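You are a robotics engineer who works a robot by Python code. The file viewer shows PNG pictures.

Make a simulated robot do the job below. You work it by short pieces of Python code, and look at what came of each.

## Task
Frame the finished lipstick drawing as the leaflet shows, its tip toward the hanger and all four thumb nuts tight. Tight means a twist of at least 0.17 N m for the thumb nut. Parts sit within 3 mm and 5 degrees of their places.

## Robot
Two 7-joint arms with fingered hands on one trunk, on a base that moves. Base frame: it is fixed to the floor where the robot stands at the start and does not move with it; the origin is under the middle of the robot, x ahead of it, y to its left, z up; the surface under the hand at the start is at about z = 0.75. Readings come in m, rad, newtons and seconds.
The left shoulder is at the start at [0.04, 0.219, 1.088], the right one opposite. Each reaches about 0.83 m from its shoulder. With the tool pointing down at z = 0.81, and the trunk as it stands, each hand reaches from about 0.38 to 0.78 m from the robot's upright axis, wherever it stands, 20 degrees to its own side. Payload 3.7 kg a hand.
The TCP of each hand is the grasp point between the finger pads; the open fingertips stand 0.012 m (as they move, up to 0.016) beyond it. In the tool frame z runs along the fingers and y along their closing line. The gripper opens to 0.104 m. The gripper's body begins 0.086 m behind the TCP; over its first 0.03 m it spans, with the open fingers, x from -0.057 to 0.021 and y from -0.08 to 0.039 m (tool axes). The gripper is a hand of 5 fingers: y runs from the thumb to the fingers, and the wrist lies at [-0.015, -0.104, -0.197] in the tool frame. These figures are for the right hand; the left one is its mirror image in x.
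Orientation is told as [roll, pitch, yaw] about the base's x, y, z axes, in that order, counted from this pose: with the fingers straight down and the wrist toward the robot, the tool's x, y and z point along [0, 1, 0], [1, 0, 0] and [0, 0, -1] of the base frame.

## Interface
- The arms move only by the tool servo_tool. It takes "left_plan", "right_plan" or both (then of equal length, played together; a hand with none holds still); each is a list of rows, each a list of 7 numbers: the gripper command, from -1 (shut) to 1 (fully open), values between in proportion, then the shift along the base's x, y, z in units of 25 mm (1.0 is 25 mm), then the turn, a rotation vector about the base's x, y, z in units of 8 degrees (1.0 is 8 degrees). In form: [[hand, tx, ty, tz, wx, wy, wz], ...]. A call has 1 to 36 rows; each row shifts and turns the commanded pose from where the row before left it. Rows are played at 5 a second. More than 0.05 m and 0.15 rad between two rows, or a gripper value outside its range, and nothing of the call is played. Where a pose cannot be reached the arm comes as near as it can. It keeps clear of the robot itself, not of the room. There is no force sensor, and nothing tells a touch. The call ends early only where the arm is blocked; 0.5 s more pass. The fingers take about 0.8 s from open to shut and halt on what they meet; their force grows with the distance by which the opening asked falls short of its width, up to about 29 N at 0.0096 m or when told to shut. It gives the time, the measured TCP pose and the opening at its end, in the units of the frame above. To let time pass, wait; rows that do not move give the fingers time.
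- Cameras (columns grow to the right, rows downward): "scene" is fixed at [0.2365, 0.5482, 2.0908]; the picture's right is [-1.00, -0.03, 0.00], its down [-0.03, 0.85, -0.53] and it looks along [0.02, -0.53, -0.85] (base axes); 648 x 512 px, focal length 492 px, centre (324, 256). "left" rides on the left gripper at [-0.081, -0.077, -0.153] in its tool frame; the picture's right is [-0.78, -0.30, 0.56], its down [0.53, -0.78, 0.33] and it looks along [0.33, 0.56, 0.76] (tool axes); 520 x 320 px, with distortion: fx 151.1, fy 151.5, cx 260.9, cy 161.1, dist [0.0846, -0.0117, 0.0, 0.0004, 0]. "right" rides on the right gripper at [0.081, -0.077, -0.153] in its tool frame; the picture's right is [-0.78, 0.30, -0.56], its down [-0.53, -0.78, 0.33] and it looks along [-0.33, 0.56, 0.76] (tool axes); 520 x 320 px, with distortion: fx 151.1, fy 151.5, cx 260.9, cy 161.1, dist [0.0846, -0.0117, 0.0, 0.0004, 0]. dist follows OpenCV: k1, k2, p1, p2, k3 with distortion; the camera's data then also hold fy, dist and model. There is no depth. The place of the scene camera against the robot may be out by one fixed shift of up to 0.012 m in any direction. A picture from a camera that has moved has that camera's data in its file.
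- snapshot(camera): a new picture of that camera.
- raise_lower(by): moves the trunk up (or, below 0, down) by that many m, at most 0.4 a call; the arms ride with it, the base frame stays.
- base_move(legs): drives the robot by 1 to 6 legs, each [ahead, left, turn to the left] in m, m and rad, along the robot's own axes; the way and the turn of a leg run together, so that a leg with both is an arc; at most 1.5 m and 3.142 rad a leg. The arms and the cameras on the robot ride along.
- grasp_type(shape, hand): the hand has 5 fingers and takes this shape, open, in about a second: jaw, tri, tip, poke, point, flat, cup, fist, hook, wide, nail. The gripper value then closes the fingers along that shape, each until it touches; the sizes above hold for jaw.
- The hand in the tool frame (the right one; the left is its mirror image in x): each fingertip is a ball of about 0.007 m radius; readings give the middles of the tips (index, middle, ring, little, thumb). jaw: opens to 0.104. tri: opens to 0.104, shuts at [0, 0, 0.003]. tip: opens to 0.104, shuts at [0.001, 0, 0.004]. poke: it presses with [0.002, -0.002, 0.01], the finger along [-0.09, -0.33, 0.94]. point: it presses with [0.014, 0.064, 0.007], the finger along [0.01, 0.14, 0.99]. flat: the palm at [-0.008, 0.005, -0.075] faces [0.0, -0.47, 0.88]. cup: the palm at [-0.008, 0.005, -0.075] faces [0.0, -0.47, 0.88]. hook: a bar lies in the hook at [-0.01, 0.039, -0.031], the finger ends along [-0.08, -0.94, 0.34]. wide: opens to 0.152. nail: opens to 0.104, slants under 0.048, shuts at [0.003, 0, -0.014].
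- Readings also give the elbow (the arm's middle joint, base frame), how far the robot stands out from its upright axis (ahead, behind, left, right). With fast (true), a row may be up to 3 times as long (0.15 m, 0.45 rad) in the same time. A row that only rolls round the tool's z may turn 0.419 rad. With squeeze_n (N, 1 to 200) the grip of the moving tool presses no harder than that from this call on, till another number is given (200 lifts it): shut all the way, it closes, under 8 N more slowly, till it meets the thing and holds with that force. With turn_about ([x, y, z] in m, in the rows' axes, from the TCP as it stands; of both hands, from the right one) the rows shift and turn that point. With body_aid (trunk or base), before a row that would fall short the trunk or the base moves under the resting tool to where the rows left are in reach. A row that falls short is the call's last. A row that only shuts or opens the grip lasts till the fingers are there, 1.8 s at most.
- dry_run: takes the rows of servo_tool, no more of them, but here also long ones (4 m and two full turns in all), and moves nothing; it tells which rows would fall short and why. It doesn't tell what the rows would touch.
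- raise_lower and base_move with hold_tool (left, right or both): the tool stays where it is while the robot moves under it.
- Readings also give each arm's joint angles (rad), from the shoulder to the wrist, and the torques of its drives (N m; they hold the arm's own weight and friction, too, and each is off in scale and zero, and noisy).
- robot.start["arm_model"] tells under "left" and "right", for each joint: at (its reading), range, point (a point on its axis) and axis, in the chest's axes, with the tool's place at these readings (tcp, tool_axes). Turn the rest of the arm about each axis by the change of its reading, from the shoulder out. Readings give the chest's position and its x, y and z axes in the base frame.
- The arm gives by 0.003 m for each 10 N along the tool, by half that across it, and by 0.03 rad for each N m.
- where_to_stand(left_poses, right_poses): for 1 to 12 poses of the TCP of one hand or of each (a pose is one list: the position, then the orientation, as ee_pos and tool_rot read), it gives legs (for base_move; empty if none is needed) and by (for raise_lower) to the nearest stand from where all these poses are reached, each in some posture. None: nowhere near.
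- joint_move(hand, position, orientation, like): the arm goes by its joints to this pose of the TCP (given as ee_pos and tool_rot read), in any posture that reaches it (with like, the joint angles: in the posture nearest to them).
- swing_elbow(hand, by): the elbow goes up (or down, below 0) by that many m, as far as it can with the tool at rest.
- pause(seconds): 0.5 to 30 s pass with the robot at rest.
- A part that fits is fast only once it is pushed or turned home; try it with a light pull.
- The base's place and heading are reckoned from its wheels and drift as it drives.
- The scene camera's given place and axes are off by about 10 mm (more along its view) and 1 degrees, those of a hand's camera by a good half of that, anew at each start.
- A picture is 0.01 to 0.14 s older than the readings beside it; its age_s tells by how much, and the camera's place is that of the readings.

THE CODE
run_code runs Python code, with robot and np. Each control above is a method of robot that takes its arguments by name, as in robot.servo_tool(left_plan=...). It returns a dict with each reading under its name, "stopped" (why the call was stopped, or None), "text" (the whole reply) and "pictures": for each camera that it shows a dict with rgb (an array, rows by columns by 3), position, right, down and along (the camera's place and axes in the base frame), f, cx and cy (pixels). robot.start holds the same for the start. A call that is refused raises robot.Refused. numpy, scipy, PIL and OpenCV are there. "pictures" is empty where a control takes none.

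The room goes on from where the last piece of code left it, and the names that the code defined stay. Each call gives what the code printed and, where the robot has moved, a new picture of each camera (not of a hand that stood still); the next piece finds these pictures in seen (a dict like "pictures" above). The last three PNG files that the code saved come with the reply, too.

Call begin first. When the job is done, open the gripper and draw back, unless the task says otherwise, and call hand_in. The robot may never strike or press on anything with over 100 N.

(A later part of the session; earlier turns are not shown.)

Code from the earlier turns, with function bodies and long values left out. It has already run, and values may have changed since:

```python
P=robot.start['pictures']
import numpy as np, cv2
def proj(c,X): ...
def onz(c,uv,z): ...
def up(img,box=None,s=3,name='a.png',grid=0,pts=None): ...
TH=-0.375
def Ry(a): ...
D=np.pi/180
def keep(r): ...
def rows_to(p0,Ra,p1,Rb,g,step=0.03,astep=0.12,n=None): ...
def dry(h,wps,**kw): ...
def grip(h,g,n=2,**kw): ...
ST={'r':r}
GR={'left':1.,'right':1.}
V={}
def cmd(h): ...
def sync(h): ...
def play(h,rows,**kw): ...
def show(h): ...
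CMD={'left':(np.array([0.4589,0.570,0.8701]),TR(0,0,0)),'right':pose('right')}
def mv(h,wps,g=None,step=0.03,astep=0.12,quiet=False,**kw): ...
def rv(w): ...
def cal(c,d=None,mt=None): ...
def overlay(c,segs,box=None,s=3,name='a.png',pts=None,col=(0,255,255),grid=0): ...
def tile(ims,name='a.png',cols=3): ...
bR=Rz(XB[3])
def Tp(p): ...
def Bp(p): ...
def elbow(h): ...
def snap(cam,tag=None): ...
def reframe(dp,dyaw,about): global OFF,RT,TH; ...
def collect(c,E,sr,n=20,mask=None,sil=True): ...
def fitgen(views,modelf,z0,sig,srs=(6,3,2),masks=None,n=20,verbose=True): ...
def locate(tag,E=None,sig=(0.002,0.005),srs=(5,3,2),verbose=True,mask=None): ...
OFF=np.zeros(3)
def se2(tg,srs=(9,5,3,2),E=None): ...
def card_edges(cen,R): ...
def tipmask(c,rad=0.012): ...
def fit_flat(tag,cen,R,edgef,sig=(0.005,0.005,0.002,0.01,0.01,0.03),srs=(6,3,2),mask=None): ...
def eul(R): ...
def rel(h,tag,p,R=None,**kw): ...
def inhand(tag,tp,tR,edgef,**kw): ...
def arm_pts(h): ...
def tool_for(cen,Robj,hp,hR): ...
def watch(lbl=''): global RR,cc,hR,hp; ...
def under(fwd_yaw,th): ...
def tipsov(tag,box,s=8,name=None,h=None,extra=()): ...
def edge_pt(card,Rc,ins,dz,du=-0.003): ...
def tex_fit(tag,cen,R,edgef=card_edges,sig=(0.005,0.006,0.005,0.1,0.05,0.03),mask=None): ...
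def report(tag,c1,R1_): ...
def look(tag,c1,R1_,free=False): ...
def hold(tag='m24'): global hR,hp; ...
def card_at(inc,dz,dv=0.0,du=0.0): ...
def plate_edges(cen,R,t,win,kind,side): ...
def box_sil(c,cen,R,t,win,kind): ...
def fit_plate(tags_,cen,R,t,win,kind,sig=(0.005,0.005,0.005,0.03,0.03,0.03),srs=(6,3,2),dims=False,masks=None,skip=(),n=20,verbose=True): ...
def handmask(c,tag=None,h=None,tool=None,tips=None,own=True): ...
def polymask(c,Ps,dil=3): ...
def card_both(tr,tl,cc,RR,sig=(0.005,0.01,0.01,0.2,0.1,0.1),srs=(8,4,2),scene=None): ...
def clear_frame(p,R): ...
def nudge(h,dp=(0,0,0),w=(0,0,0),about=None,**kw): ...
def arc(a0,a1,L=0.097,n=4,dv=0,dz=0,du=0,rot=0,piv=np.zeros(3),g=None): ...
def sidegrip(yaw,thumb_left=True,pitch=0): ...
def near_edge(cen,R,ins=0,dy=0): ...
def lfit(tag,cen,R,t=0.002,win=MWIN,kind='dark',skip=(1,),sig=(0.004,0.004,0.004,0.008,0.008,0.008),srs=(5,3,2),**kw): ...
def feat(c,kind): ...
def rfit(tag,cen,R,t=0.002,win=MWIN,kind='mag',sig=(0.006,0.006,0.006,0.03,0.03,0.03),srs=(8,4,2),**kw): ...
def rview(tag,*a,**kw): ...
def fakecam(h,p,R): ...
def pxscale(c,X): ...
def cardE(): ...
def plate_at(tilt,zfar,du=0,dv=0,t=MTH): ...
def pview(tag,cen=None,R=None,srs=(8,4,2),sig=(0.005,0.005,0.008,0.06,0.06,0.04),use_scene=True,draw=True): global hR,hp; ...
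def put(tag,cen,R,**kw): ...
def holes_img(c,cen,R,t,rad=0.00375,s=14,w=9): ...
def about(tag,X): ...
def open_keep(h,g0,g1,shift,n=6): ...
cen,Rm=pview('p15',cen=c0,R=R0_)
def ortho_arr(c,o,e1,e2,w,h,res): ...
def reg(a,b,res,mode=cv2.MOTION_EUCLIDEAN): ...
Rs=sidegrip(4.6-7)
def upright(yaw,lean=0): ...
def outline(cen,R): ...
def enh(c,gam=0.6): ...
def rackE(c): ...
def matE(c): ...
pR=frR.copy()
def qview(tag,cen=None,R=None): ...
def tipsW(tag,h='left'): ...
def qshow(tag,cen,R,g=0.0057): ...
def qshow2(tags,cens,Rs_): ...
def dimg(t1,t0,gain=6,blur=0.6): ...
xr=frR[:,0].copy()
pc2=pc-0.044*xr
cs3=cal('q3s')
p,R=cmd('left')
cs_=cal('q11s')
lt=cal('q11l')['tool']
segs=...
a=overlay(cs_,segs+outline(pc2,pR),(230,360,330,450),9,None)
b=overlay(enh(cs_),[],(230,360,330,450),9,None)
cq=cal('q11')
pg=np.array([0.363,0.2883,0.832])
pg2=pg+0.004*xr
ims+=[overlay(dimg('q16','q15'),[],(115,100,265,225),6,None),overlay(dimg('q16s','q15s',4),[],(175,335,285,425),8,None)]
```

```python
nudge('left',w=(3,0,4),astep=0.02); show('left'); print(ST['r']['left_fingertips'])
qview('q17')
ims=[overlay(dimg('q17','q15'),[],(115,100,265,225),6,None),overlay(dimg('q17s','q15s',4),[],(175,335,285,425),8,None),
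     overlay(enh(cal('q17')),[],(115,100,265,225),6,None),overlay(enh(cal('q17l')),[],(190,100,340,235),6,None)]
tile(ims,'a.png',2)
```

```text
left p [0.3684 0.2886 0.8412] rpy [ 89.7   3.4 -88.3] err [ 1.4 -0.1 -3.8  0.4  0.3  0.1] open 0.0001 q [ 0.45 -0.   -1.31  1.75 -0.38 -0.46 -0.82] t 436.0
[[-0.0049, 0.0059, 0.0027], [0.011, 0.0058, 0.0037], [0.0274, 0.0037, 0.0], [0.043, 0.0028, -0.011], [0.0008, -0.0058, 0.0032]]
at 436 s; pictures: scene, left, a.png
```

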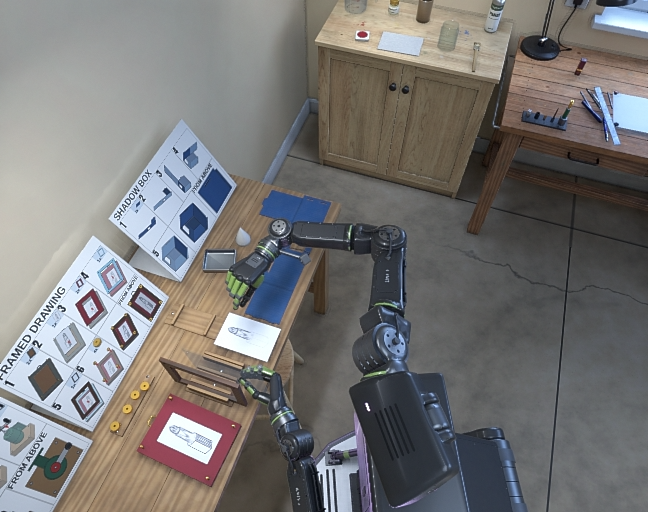

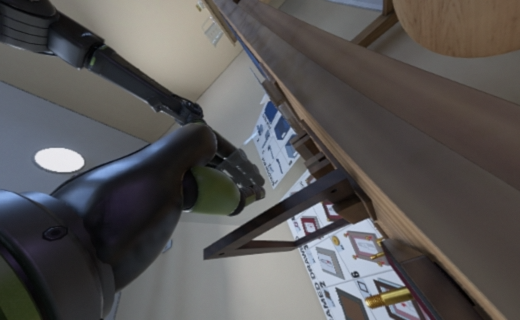

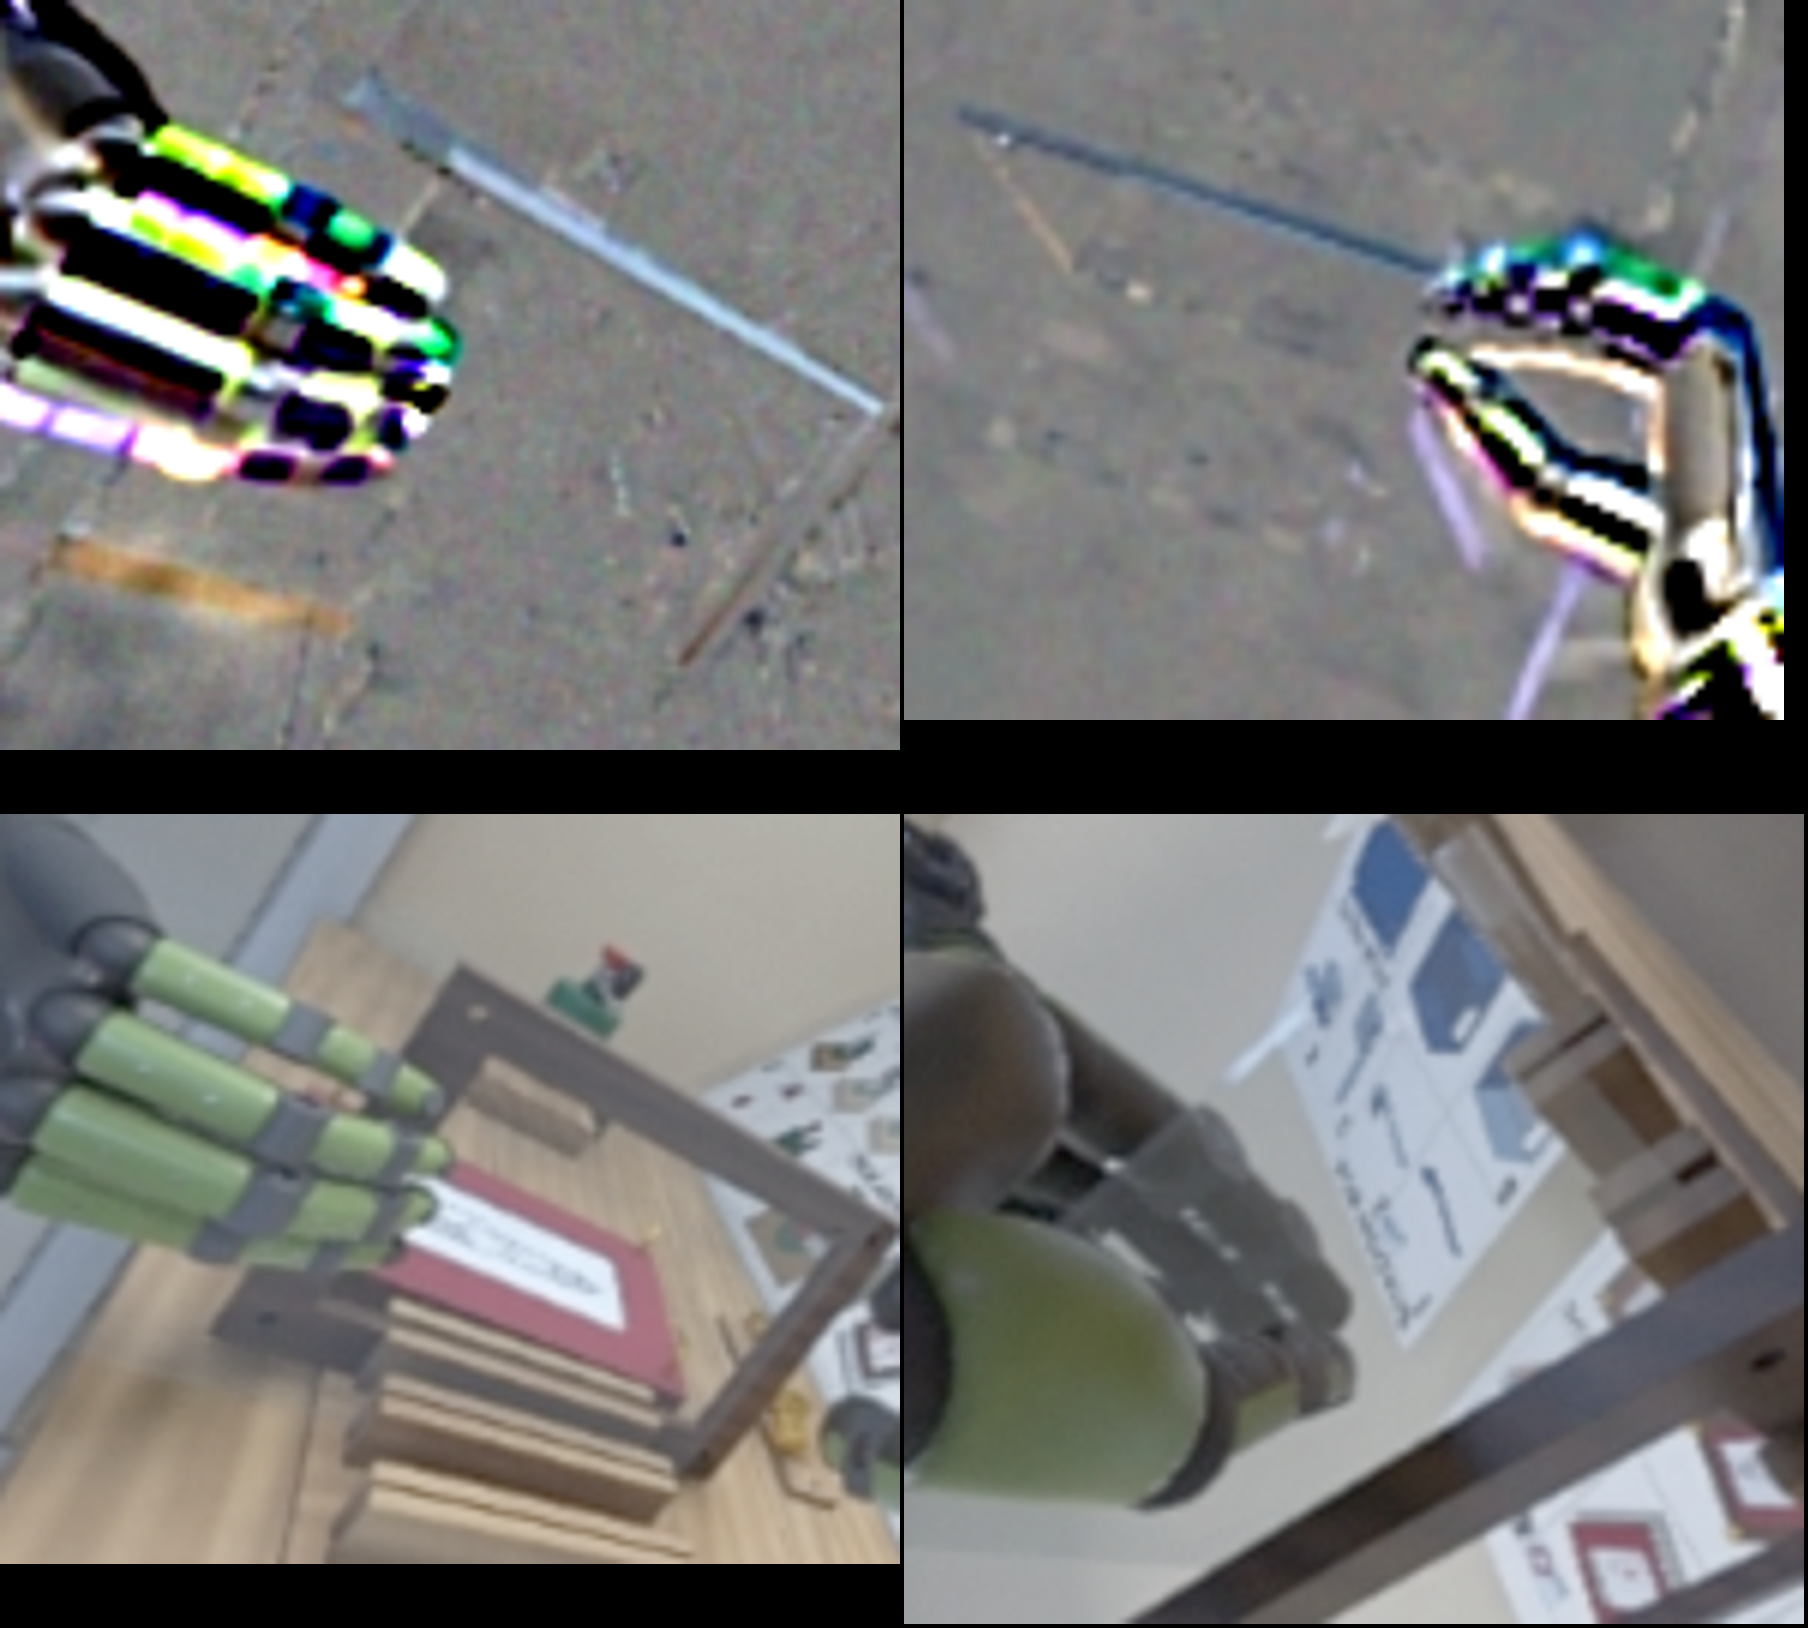

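```python
nudge('left',w=(4,0,0),astep=0.02); show('left'); print(ST['r']['left_fingertips'])
qview('q18')
nudge('left',w=(0,-4,0),astep=0.02); show('left'); print(ST['r']['left_fingertips'])
qview('q19')
ims=[overlay(dimg('q18','q15'),[],(115,100,275,225),5.5,None),overlay(dimg('q18s','q15s',4),[],(175,335,285,425),8,None),
     overlay(dimg('q19','q15'),[],(115,100,275,225),5.5,None),overlay(dimg('q19s','q15s',4),[],(175,335,285,425),8,None)]
tile(ims,'a.png',2)
```

```text
left p [0.3682 0.2881 0.8417] rpy [ 90.    6.9 -88.1] err [ 1.2 -0.5 -3.3 -0.1  0.1  0.3] open 0.0001 q [ 0.49 -0.   -1.35  1.77 -0.36 -0.52 -0.85] t 437.3
[[-0.0046, 0.0065, 0.0043], [0.011, 0.0058, 0.0037], [0.027, 0.0041, 0.0], [0.0416, 0.0016, -0.0124], [0.0008, -0.0058, 0.0032]]
left p [0.3691 0.2875 0.8412] rpy [ 93.9   7.1 -87.9] err [ 2.1 -1.1 -3.8  0.2  0.3  0.1] open 0.0001 q [ 0.44 -0.   -1.32  1.74 -0.45 -0.43 -0.85] t 438.3
[[-0.0046, 0.0065, 0.0043], [0.011, 0.0058, 0.0037], [0.028, 0.0028, -0.0003], [0.043, 0.0021, -0.0124], [0.0008, -0.0058, 0.0032]]
at 438 s; pictures: scene, left, a.png
```

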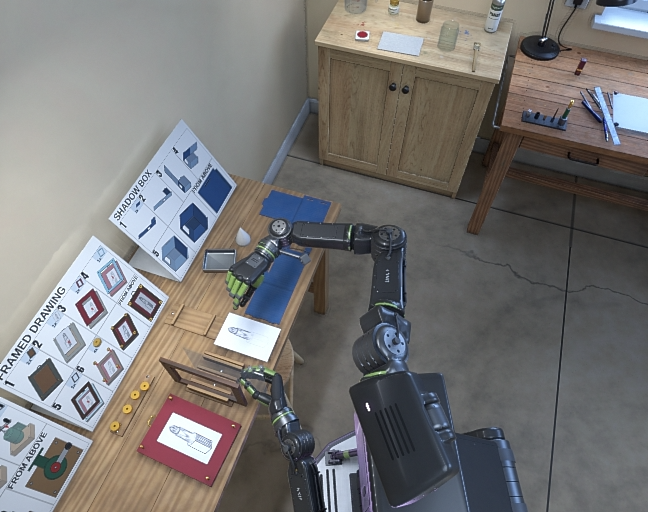

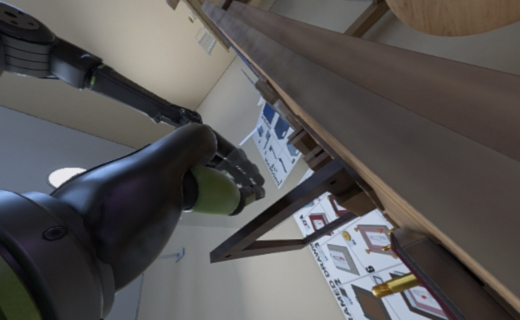

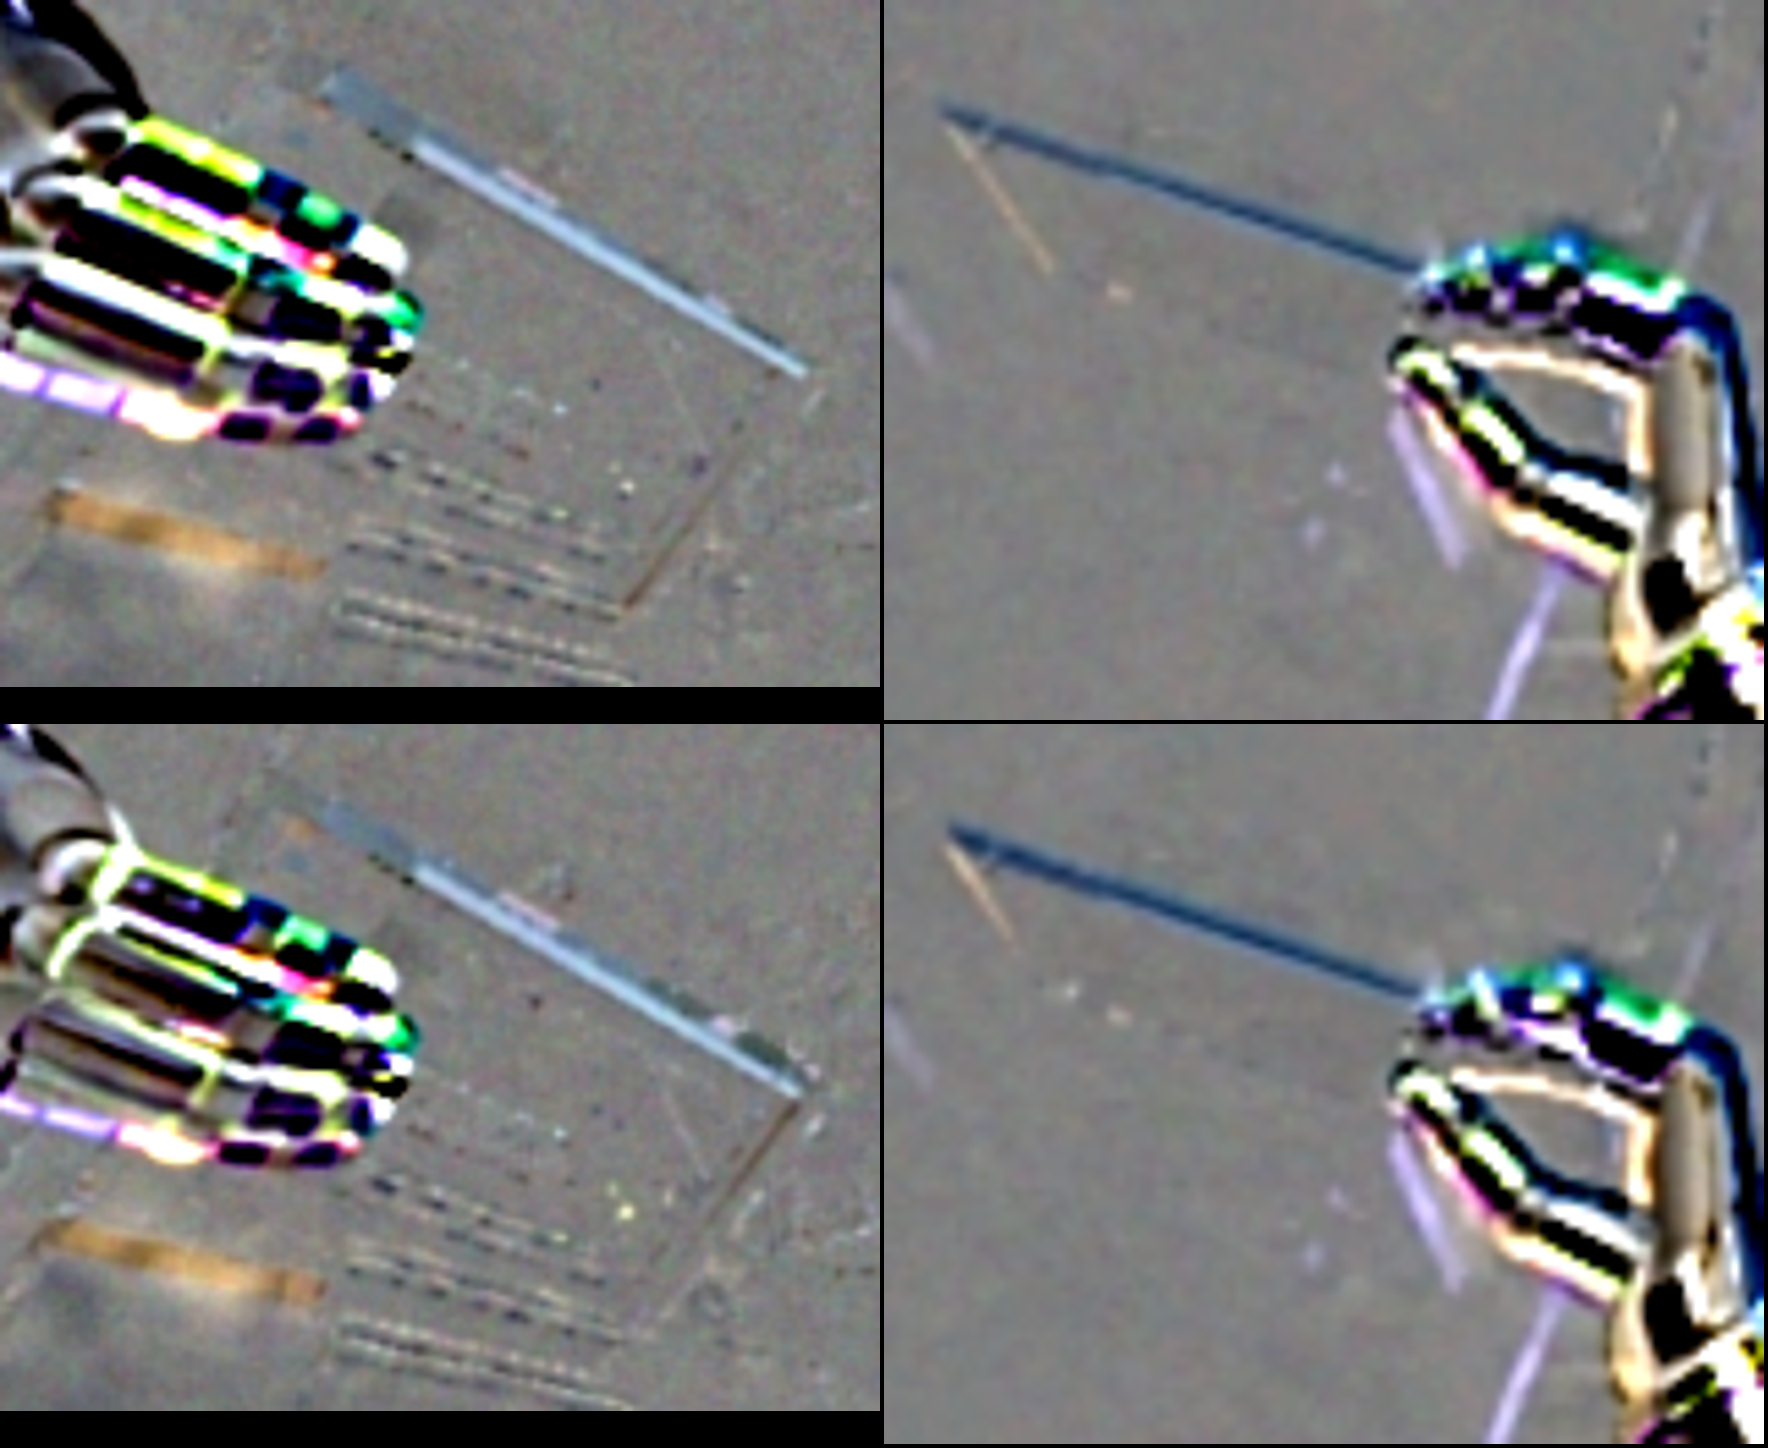

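```python
keep(robot.pause(seconds=3)); show('left'); print(ST['r']['left_fingertips'])
qview('q20')
ims=[overlay(dimg('q20','q19'),[],(115,100,275,225),5.5,None),overlay(dimg('q20s','q19s',4),[],(175,335,285,425),8,None),
     overlay(dimg('q20','q15'),[],(115,100,275,225),5.5,None),overlay(dimg('q20l','q19l'),[],(200,80,380,240),4.5,None)]
tile(ims,'a.png',2)
```

```text
left p [0.3691 0.2875 0.8413] rpy [ 93.9   7.1 -87.9] err [ 2.1 -1.1 -3.7  0.2  0.3  0.1] open 0.0001 q [ 0.44 -0.   -1.32  1.74 -0.45 -0.43 -0.85] t 441.3
[[-0.0046, 0.0065, 0.0043], [0.011, 0.0058, 0.0037], [0.028, 0.0028, -0.0003], [0.043, 0.0021, -0.0124], [0.0008, -0.0058, 0.0032]]
at 441 s; pictures: scene, a.png
```

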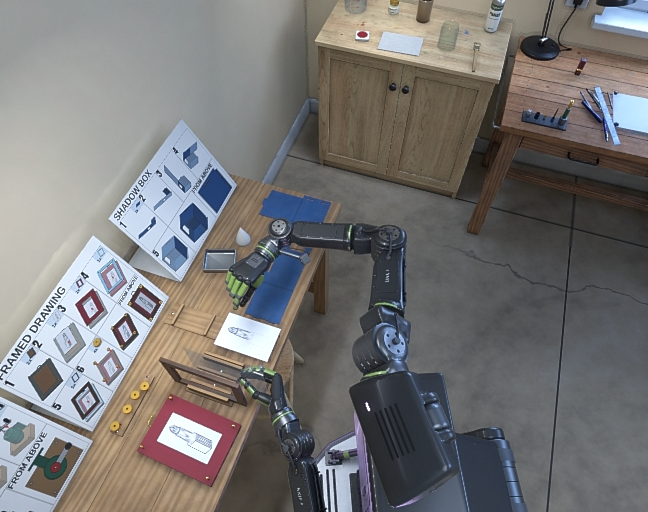

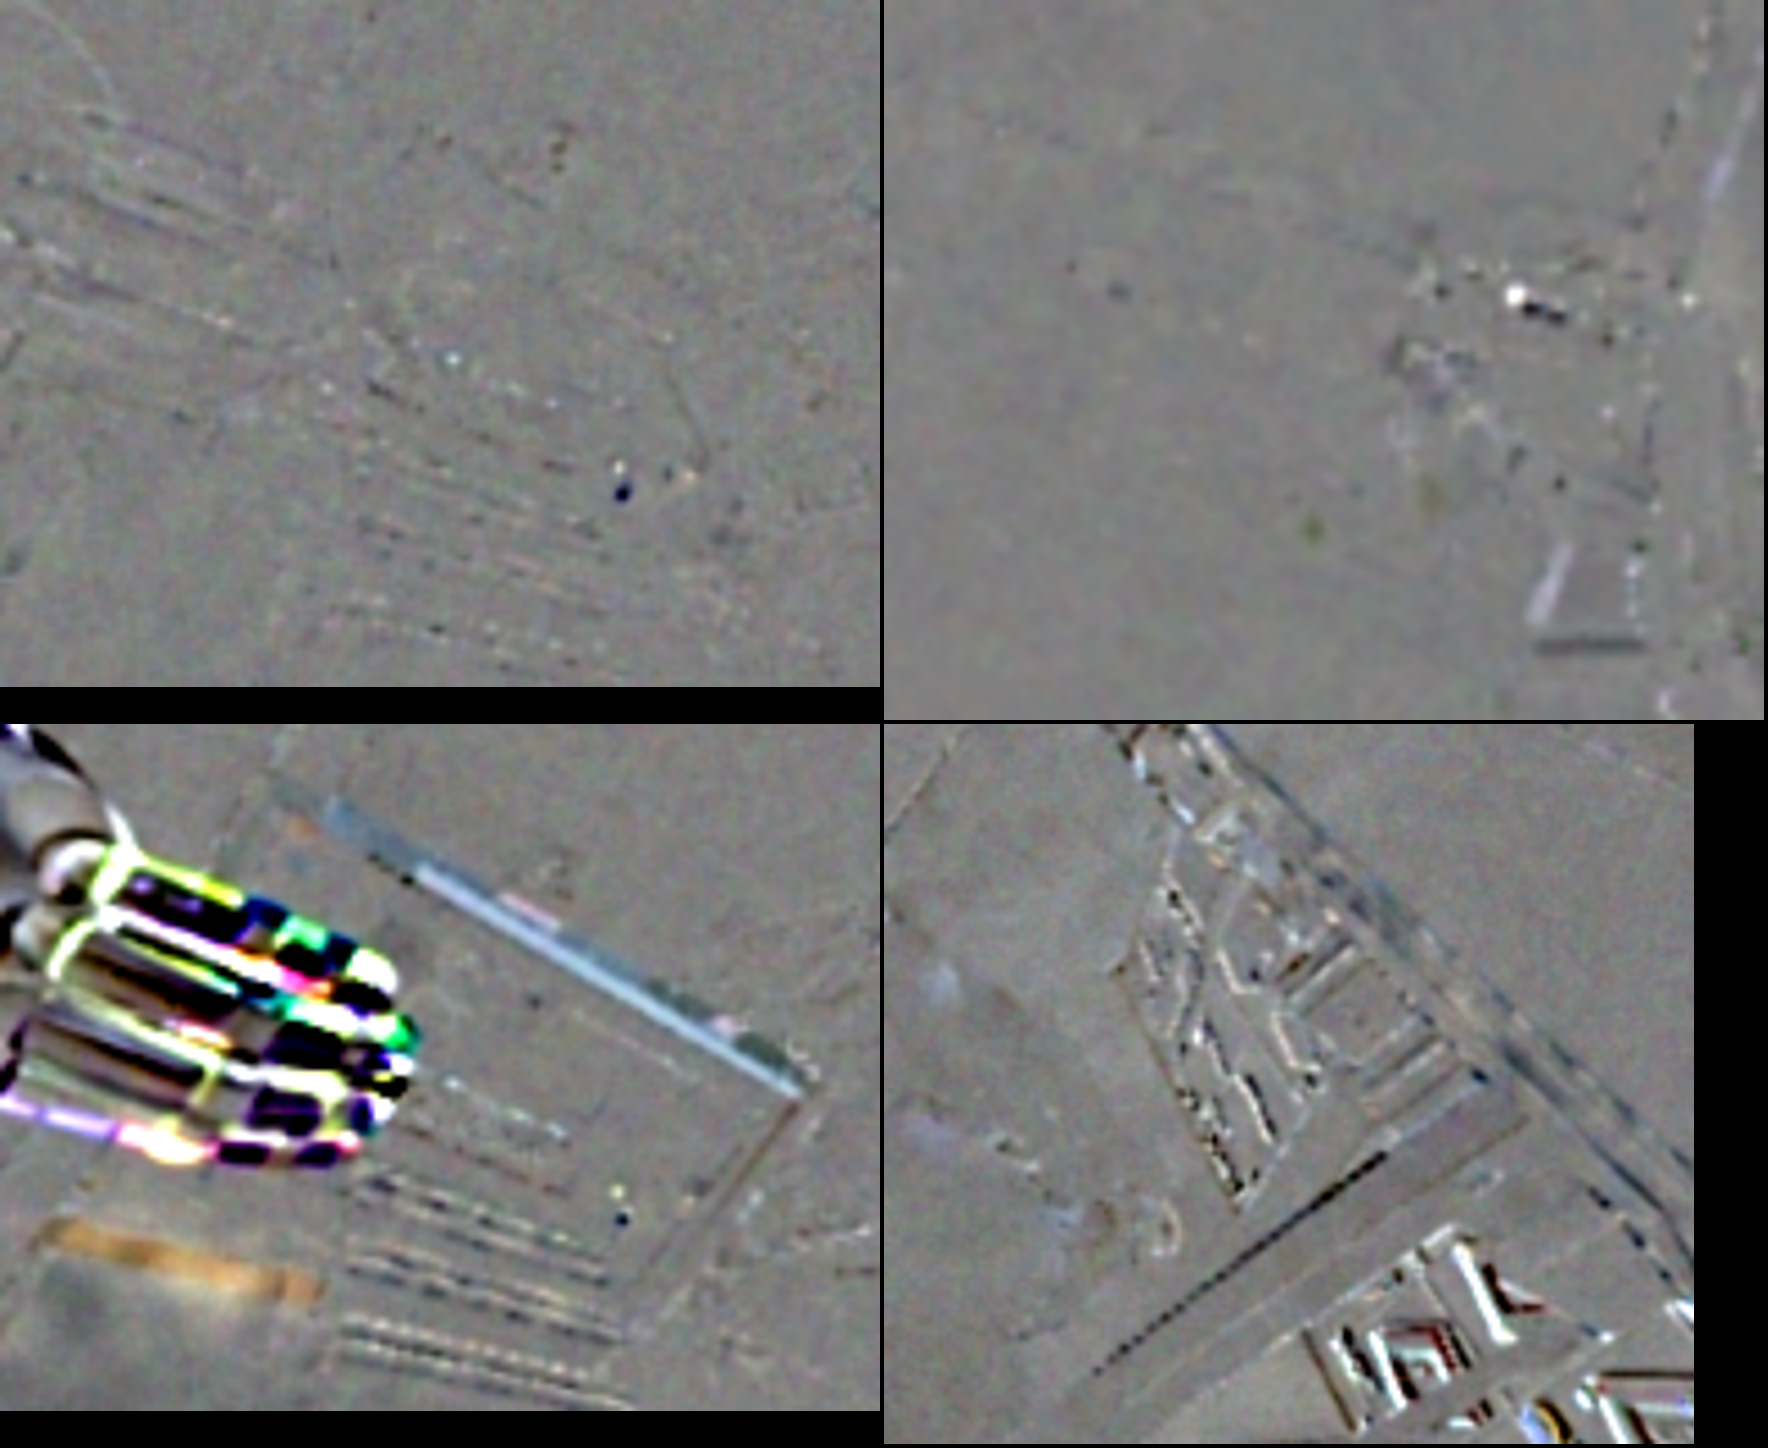

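```python
lt=cal('q20l')['tool']; cenp=pc2+[-0.001,0,0.0115]; hp,hR=lt[1].T@(cenp-lt[0]),lt[1].T@pR
print(hp, np.round(hR,3))
p,R=cmd('left')
mv('left',[(p+[0,0,0.018],R)],step=0.004); print(ST['r']['left_fingertips'])
qview('q21')
def qs3(tag,ref='q15',box=(115,70,295,225)):
    lt=cal(tag+'l')['tool']; cen,R=lt[0]+lt[1]@hp,lt[1]@hR
    P=np.array([o[0] for o in outline(cen,R)])
    ims=[overlay(dimg(tag,ref),[],box,5,None,pts=proj(cal(tag),P)),overlay(enh(cal(tag+'s'),0.9),[],(165,320,290,425),7,None,pts=proj(cal(tag+'s'),P))]
    tile(ims,'a.png',2)
qs3('q21','q0')
```

```text
[ 0.0016 -0.0057  0.048 ] [[-0.076  0.99   0.12 ]
 [-0.04  -0.123  0.992]
 [ 0.996  0.071  0.049]]
left p [0.3692 0.2881 0.8597] rpy [ 94.    6.9 -88. ] err [ 2.2 -0.5 -3.3  0.1  0.2 -0.1] open 0.0001 q [ 0.49 -0.   -1.33  1.78 -0.4  -0.49 -0.86] t 442.7
[[-0.0046, 0.0065, 0.0043], [0.011, 0.0058, 0.0037], [0.028, 0.0028, -0.0003], [0.0421, 0.0019, -0.0129], [0.0003, -0.0048, 0.0033]]
at 443 s; pictures: scene, left, a.png
```

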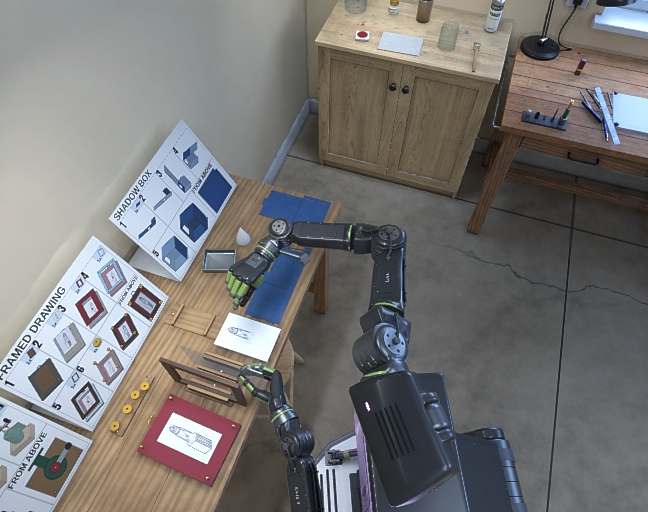

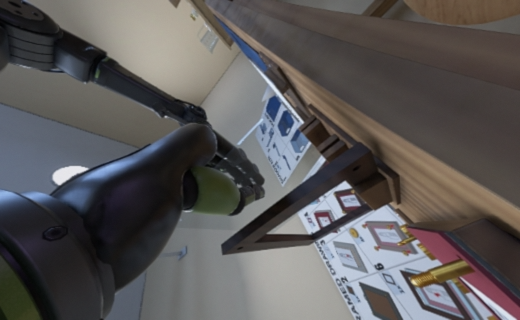

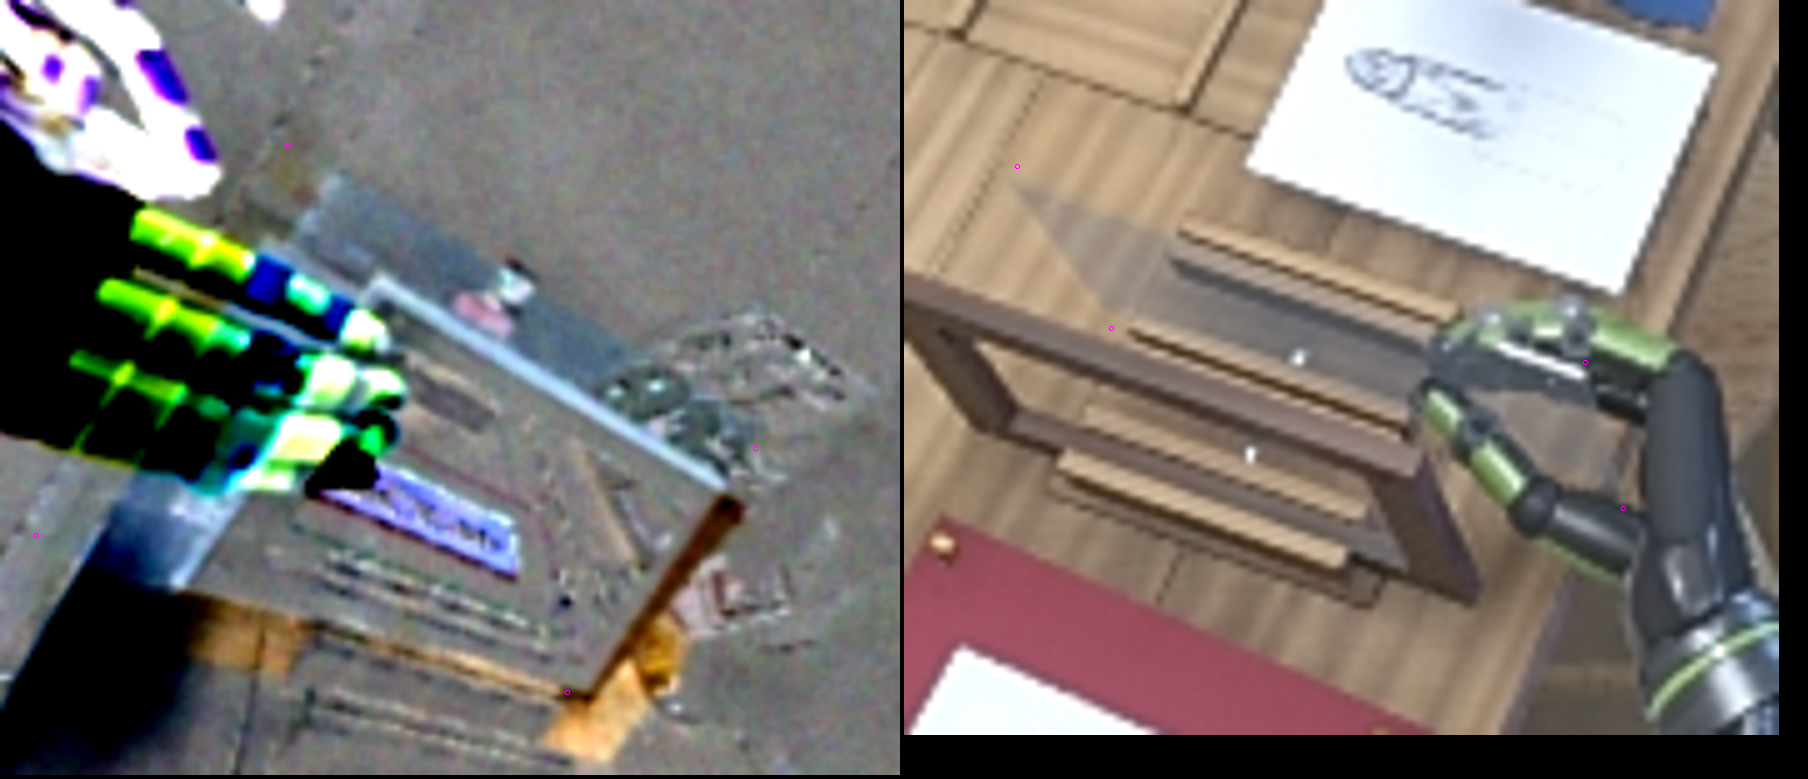

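```python
hR=hR@np.diag([1,-1,-1.])
p,R=cmd('left')
mv('left',[(p+[0,0,0.06],R)],step=0.012,quiet=True)
pT,RT=tool_for(np.array([0.44,0.466,1.0]),bR@Ry(3*D),hp,hR)
from scipy.spatial.transform import Rotation as Rot
Rmid=rv(0.5*Rot.from_matrix(RT@R.T).as_rotvec())@R
wl=[(np.array([p[0],p[1],1.04]),R),(np.array([0.375,0.36,1.04]),Rmid),(pT,RT)]
print(pT,np.round(RT,2)); print(dry('left',wl))
mv('left',wl,step=0.022,astep=0.1); print(ST['r']['left_fingertips'], elbow('left'))
qview('q22')
lt=cal('q22l')['tool']; cen,R=lt[0]+lt[1]@hp,lt[1]@hR
P=np.array([o[0] for o in outline(cen,R)])
overlay(cal('q22s'),[],(100,340,280,500),6,'a.png',pts=proj(cal('q22s'),P))
overlay(enh(cal('q22l')),[],(150,60,450,300),4,'b.png',pts=proj(cal('q22l'),P))
overlay(dimg('q22','q0'),[],(120,20,330,200),5,'c.png',pts=proj(cal('q22'),P))
```

```text
[0.3919 0.4709 0.9994] [[-0.07 -0.09  0.99]
 [-0.99  0.12 -0.06]
 [-0.12 -0.99 -0.1 ]]
left hand would fall short: row 12, 13, 14, 15, 16, 17, 18 (row 12: the arm would meet the robot's body; short by 0.014 m and 0.087 rad; the last pose is in reach with the trunk moved by -0.25 m; with body_aid the robot looks for a place from which the rows are in reach)
left fingertips at the last pose, as now bent (base frame): [[0.509, 0.119, 0.732], [0.494, 0.124, 0.731], [0.478, 0.131, 0.727], [0.467, 0.14, 0.714], [0.506, 0.131, 0.735]]
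Traceback (most recent call last):
  File "code117", line 10, in <module>
    mv('left',wl,step=0.022,astep=0.1); print(ST['r']['left_fingertips'], elbow('left'))
    ~~^^^^^^^^^^^^^^^^^^^^^^^^^^^^^^^^
RuntimeError: left hand would fall short: row 15, 16, 17, 18, 19, 20, 21, 22 (row 15: the arm would meet the robot's body; short by 0.011 m and 0.07 rad; the last pose is in reach with the trunk moved by -0.25 m; with body_aid the robot looks for a place from which the rows are in reach)
left fingertips at the last pose, as now bent (base frame): [[0.508, 0.119, 0.732], [0.493, 0.124, 0.731], [0.478, 0.131, 0.727], [0.466, 0.14, 0.714], [0.506, 0.131, 0.735]]
at 444 s; pictures: scene, left
```

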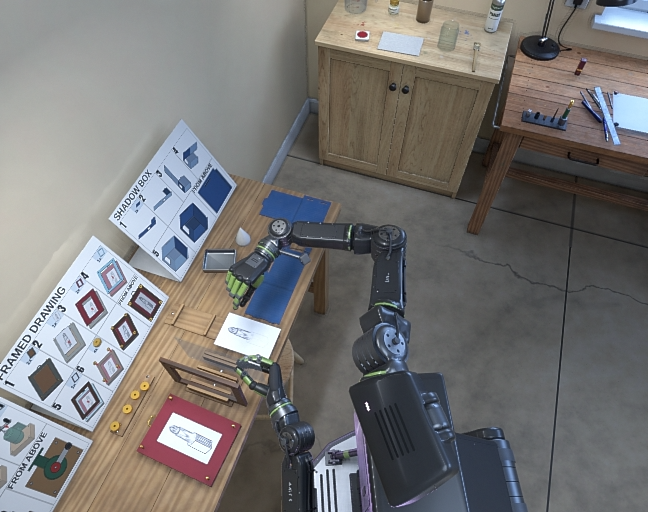

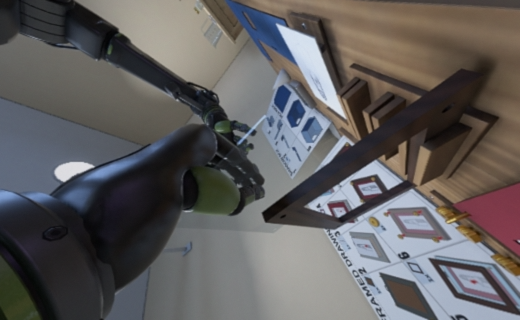

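```python
p,R=cmd('left'); print(p)
def Rint(R0,R1,f): return rv(f*Rot.from_matrix(R1@R0.T).as_rotvec())@R0
opts={}
for name,(z0,pm,fm,pe) in {'a':(1.02,[0.38,0.37,1.01],0.45,[0.392,0.471,0.96]),
                           'b':(1.02,[0.38,0.40,1.02],0.3,[0.392,0.471,0.95]),
                           'c':(1.02,[0.385,0.46,1.02],0.15,[0.392,0.471,0.93]),
                           'd':(1.02,[0.40,0.37,1.01],0.5,[0.41,0.471,0.96])}.items():
    wl=[(np.array([p[0],p[1],z0]),R),(np.array(pm),Rint(R,RT,fm)),(np.array(pe),RT)]
    opts[name]=wl
    print(name,dry('left',wl)[:260].split('\n')[0])
```

```text
[0.367  0.2886 0.923 ]
a left hand would fall short: row 12, 13, 14, 15, 16, 17, 18 (row 12: the arm would meet the robot's body; short by 0.007 m and 0.052 rad; the last pose is in reach with the trunk moved by -0.3 m; with body_aid the robot looks for a place from which the rows are
b left hand would fall short: row 11, 12, 13, 14, 15, 16, 17, 18 (row 11: the arm would meet the robot's body; short by 0.005 m and 0.052 rad; the last pose is in reach with the trunk moved by -0.25 m; with body_aid the robot looks for a place from which the row
c left hand would fall short: row 14, 15, 16, 17, 18, 19, 20, 21, 22 (row 14: the arm would meet the robot's body; short by 0.008 m and 0.105 rad; the last pose is in reach with the trunk moved by -0.25 m; with body_aid the robot looks for a place from which the
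d left hand would fall short: row 12, 13, 14, 15, 16, 17, 18 (row 12: the arm would meet the robot's body; short by 0.016 m and 0.105 rad; the last pose is in reach with the trunk moved by -0.3 m; with body_aid the robot looks for a place from which the rows are
at 444 s; pictures: scene
```

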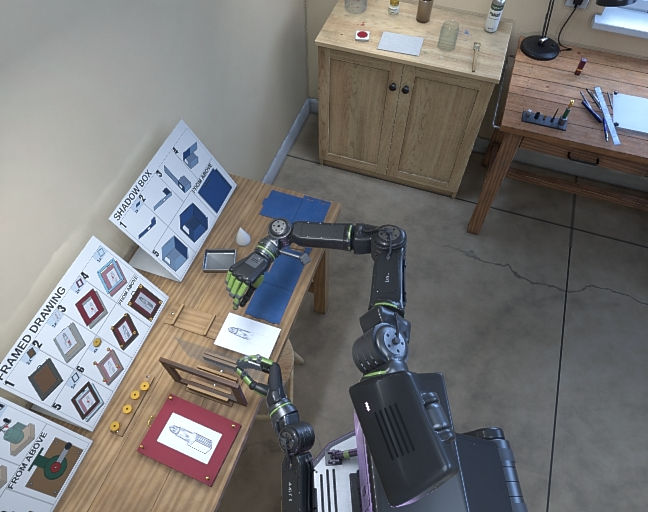

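```python
mv('left',[(np.array([p[0],p[1],1.02]),R)],step=0.02); print(elbow('left'))
keep(robot.swing_elbow(hand='left',by=0.12)); show('left'); print(elbow('left'))
for name,wl in opts.items():
    print(name,dry('left',wl[1:])[:260].split('\n')[0])
```

```text
!! off by [ -621.8489 -1229.2983  -591.3973    74.6067   -65.7853    50.7154] time_s: 445.7
left_ee_pos: [0.5296, 0.1164, 0.9158]
left_tool_rot: [1.632, 0.101, -1.848]
left_opening: 0.0001
left_shape: jaw
left_fingertips: [[-0.0073, 0.01, 0.0047], [0.0086, 0.0068, 0.0043], [0.0271, 0.0015, 0.0002], [0.0421, 0.0019, -0.0129], [-0.0033, -0.0024, 0.0022]]
left_joint angles: [0.789, -0.084, -1.332, 1.607, -0.328, -0.531, -0.639]
left_joint torques: [14.59, 20.89, 20.98, -3.71, 
Traceback (most recent call last):
  File "code119", line 2, in <module>
    mv('left',[(np.array([p[0],p[1],1.02]),R)],step=0.02); print(elbow('left'))
    ~~^^^^^^^^^^^^^^^^^^^^^^^^^^^^^^^^^^^^^^^^^^^^^^^^^^^
RuntimeError: move fell short
at 446 s; pictures: scene, right, left
```

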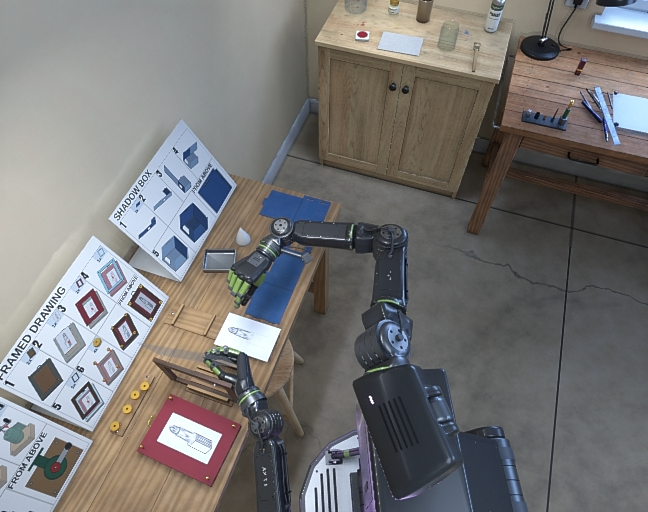

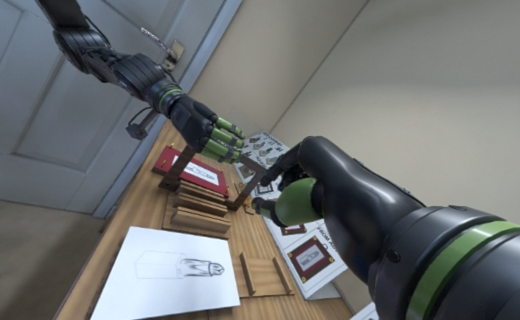

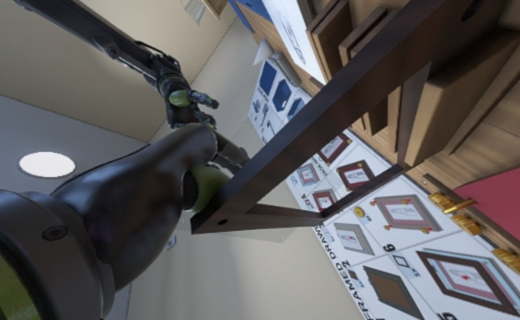

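```python
print(ST['r']['stopped']); print(ST['r']['text'][:2200])
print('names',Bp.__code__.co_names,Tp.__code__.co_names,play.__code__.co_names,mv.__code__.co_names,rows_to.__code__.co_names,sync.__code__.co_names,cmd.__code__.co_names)
print(TH,OFF,CMD)
snap('scene','x0s'); snap('left','x0l'); snap('right','x0')
up(V['x0s']['rgb'],(135,325,285,445),8,'a.png'); up(V['x0']['rgb'],(120,70,300,230),6,'b.png')
```

```text
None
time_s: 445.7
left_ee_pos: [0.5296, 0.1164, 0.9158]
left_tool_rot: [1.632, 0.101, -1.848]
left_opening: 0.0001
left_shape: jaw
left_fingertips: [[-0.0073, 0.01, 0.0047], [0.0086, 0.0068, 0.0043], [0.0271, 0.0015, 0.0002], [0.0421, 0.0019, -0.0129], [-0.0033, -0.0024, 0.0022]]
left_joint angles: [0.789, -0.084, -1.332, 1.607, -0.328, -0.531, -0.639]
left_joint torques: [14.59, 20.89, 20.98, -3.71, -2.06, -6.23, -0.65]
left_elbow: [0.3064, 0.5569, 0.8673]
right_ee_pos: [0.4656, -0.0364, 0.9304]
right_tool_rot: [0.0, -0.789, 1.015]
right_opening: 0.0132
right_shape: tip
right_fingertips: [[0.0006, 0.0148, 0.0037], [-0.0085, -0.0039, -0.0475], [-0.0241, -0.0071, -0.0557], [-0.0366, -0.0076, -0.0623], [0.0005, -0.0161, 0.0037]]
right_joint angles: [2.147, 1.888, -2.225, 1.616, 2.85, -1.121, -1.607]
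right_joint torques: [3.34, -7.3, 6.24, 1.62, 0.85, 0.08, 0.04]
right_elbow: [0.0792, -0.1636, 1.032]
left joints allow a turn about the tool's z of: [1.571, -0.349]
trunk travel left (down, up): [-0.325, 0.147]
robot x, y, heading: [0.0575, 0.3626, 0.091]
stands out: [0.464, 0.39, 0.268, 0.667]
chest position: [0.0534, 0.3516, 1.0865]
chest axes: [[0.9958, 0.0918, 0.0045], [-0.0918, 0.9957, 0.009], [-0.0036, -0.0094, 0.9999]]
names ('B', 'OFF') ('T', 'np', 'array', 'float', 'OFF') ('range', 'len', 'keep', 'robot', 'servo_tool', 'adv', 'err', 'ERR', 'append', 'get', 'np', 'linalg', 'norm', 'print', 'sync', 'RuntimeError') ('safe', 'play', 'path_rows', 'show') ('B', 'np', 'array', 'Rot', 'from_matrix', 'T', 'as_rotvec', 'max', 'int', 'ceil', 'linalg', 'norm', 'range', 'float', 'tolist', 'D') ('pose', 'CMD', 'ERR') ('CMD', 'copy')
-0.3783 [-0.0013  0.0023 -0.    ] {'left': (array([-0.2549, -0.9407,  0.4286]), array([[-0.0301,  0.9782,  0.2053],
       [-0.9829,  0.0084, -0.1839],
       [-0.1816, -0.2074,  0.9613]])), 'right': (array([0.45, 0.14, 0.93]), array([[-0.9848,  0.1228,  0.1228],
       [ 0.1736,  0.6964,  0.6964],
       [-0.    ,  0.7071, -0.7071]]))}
at 446 s; pictures: a.png, b.png
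```

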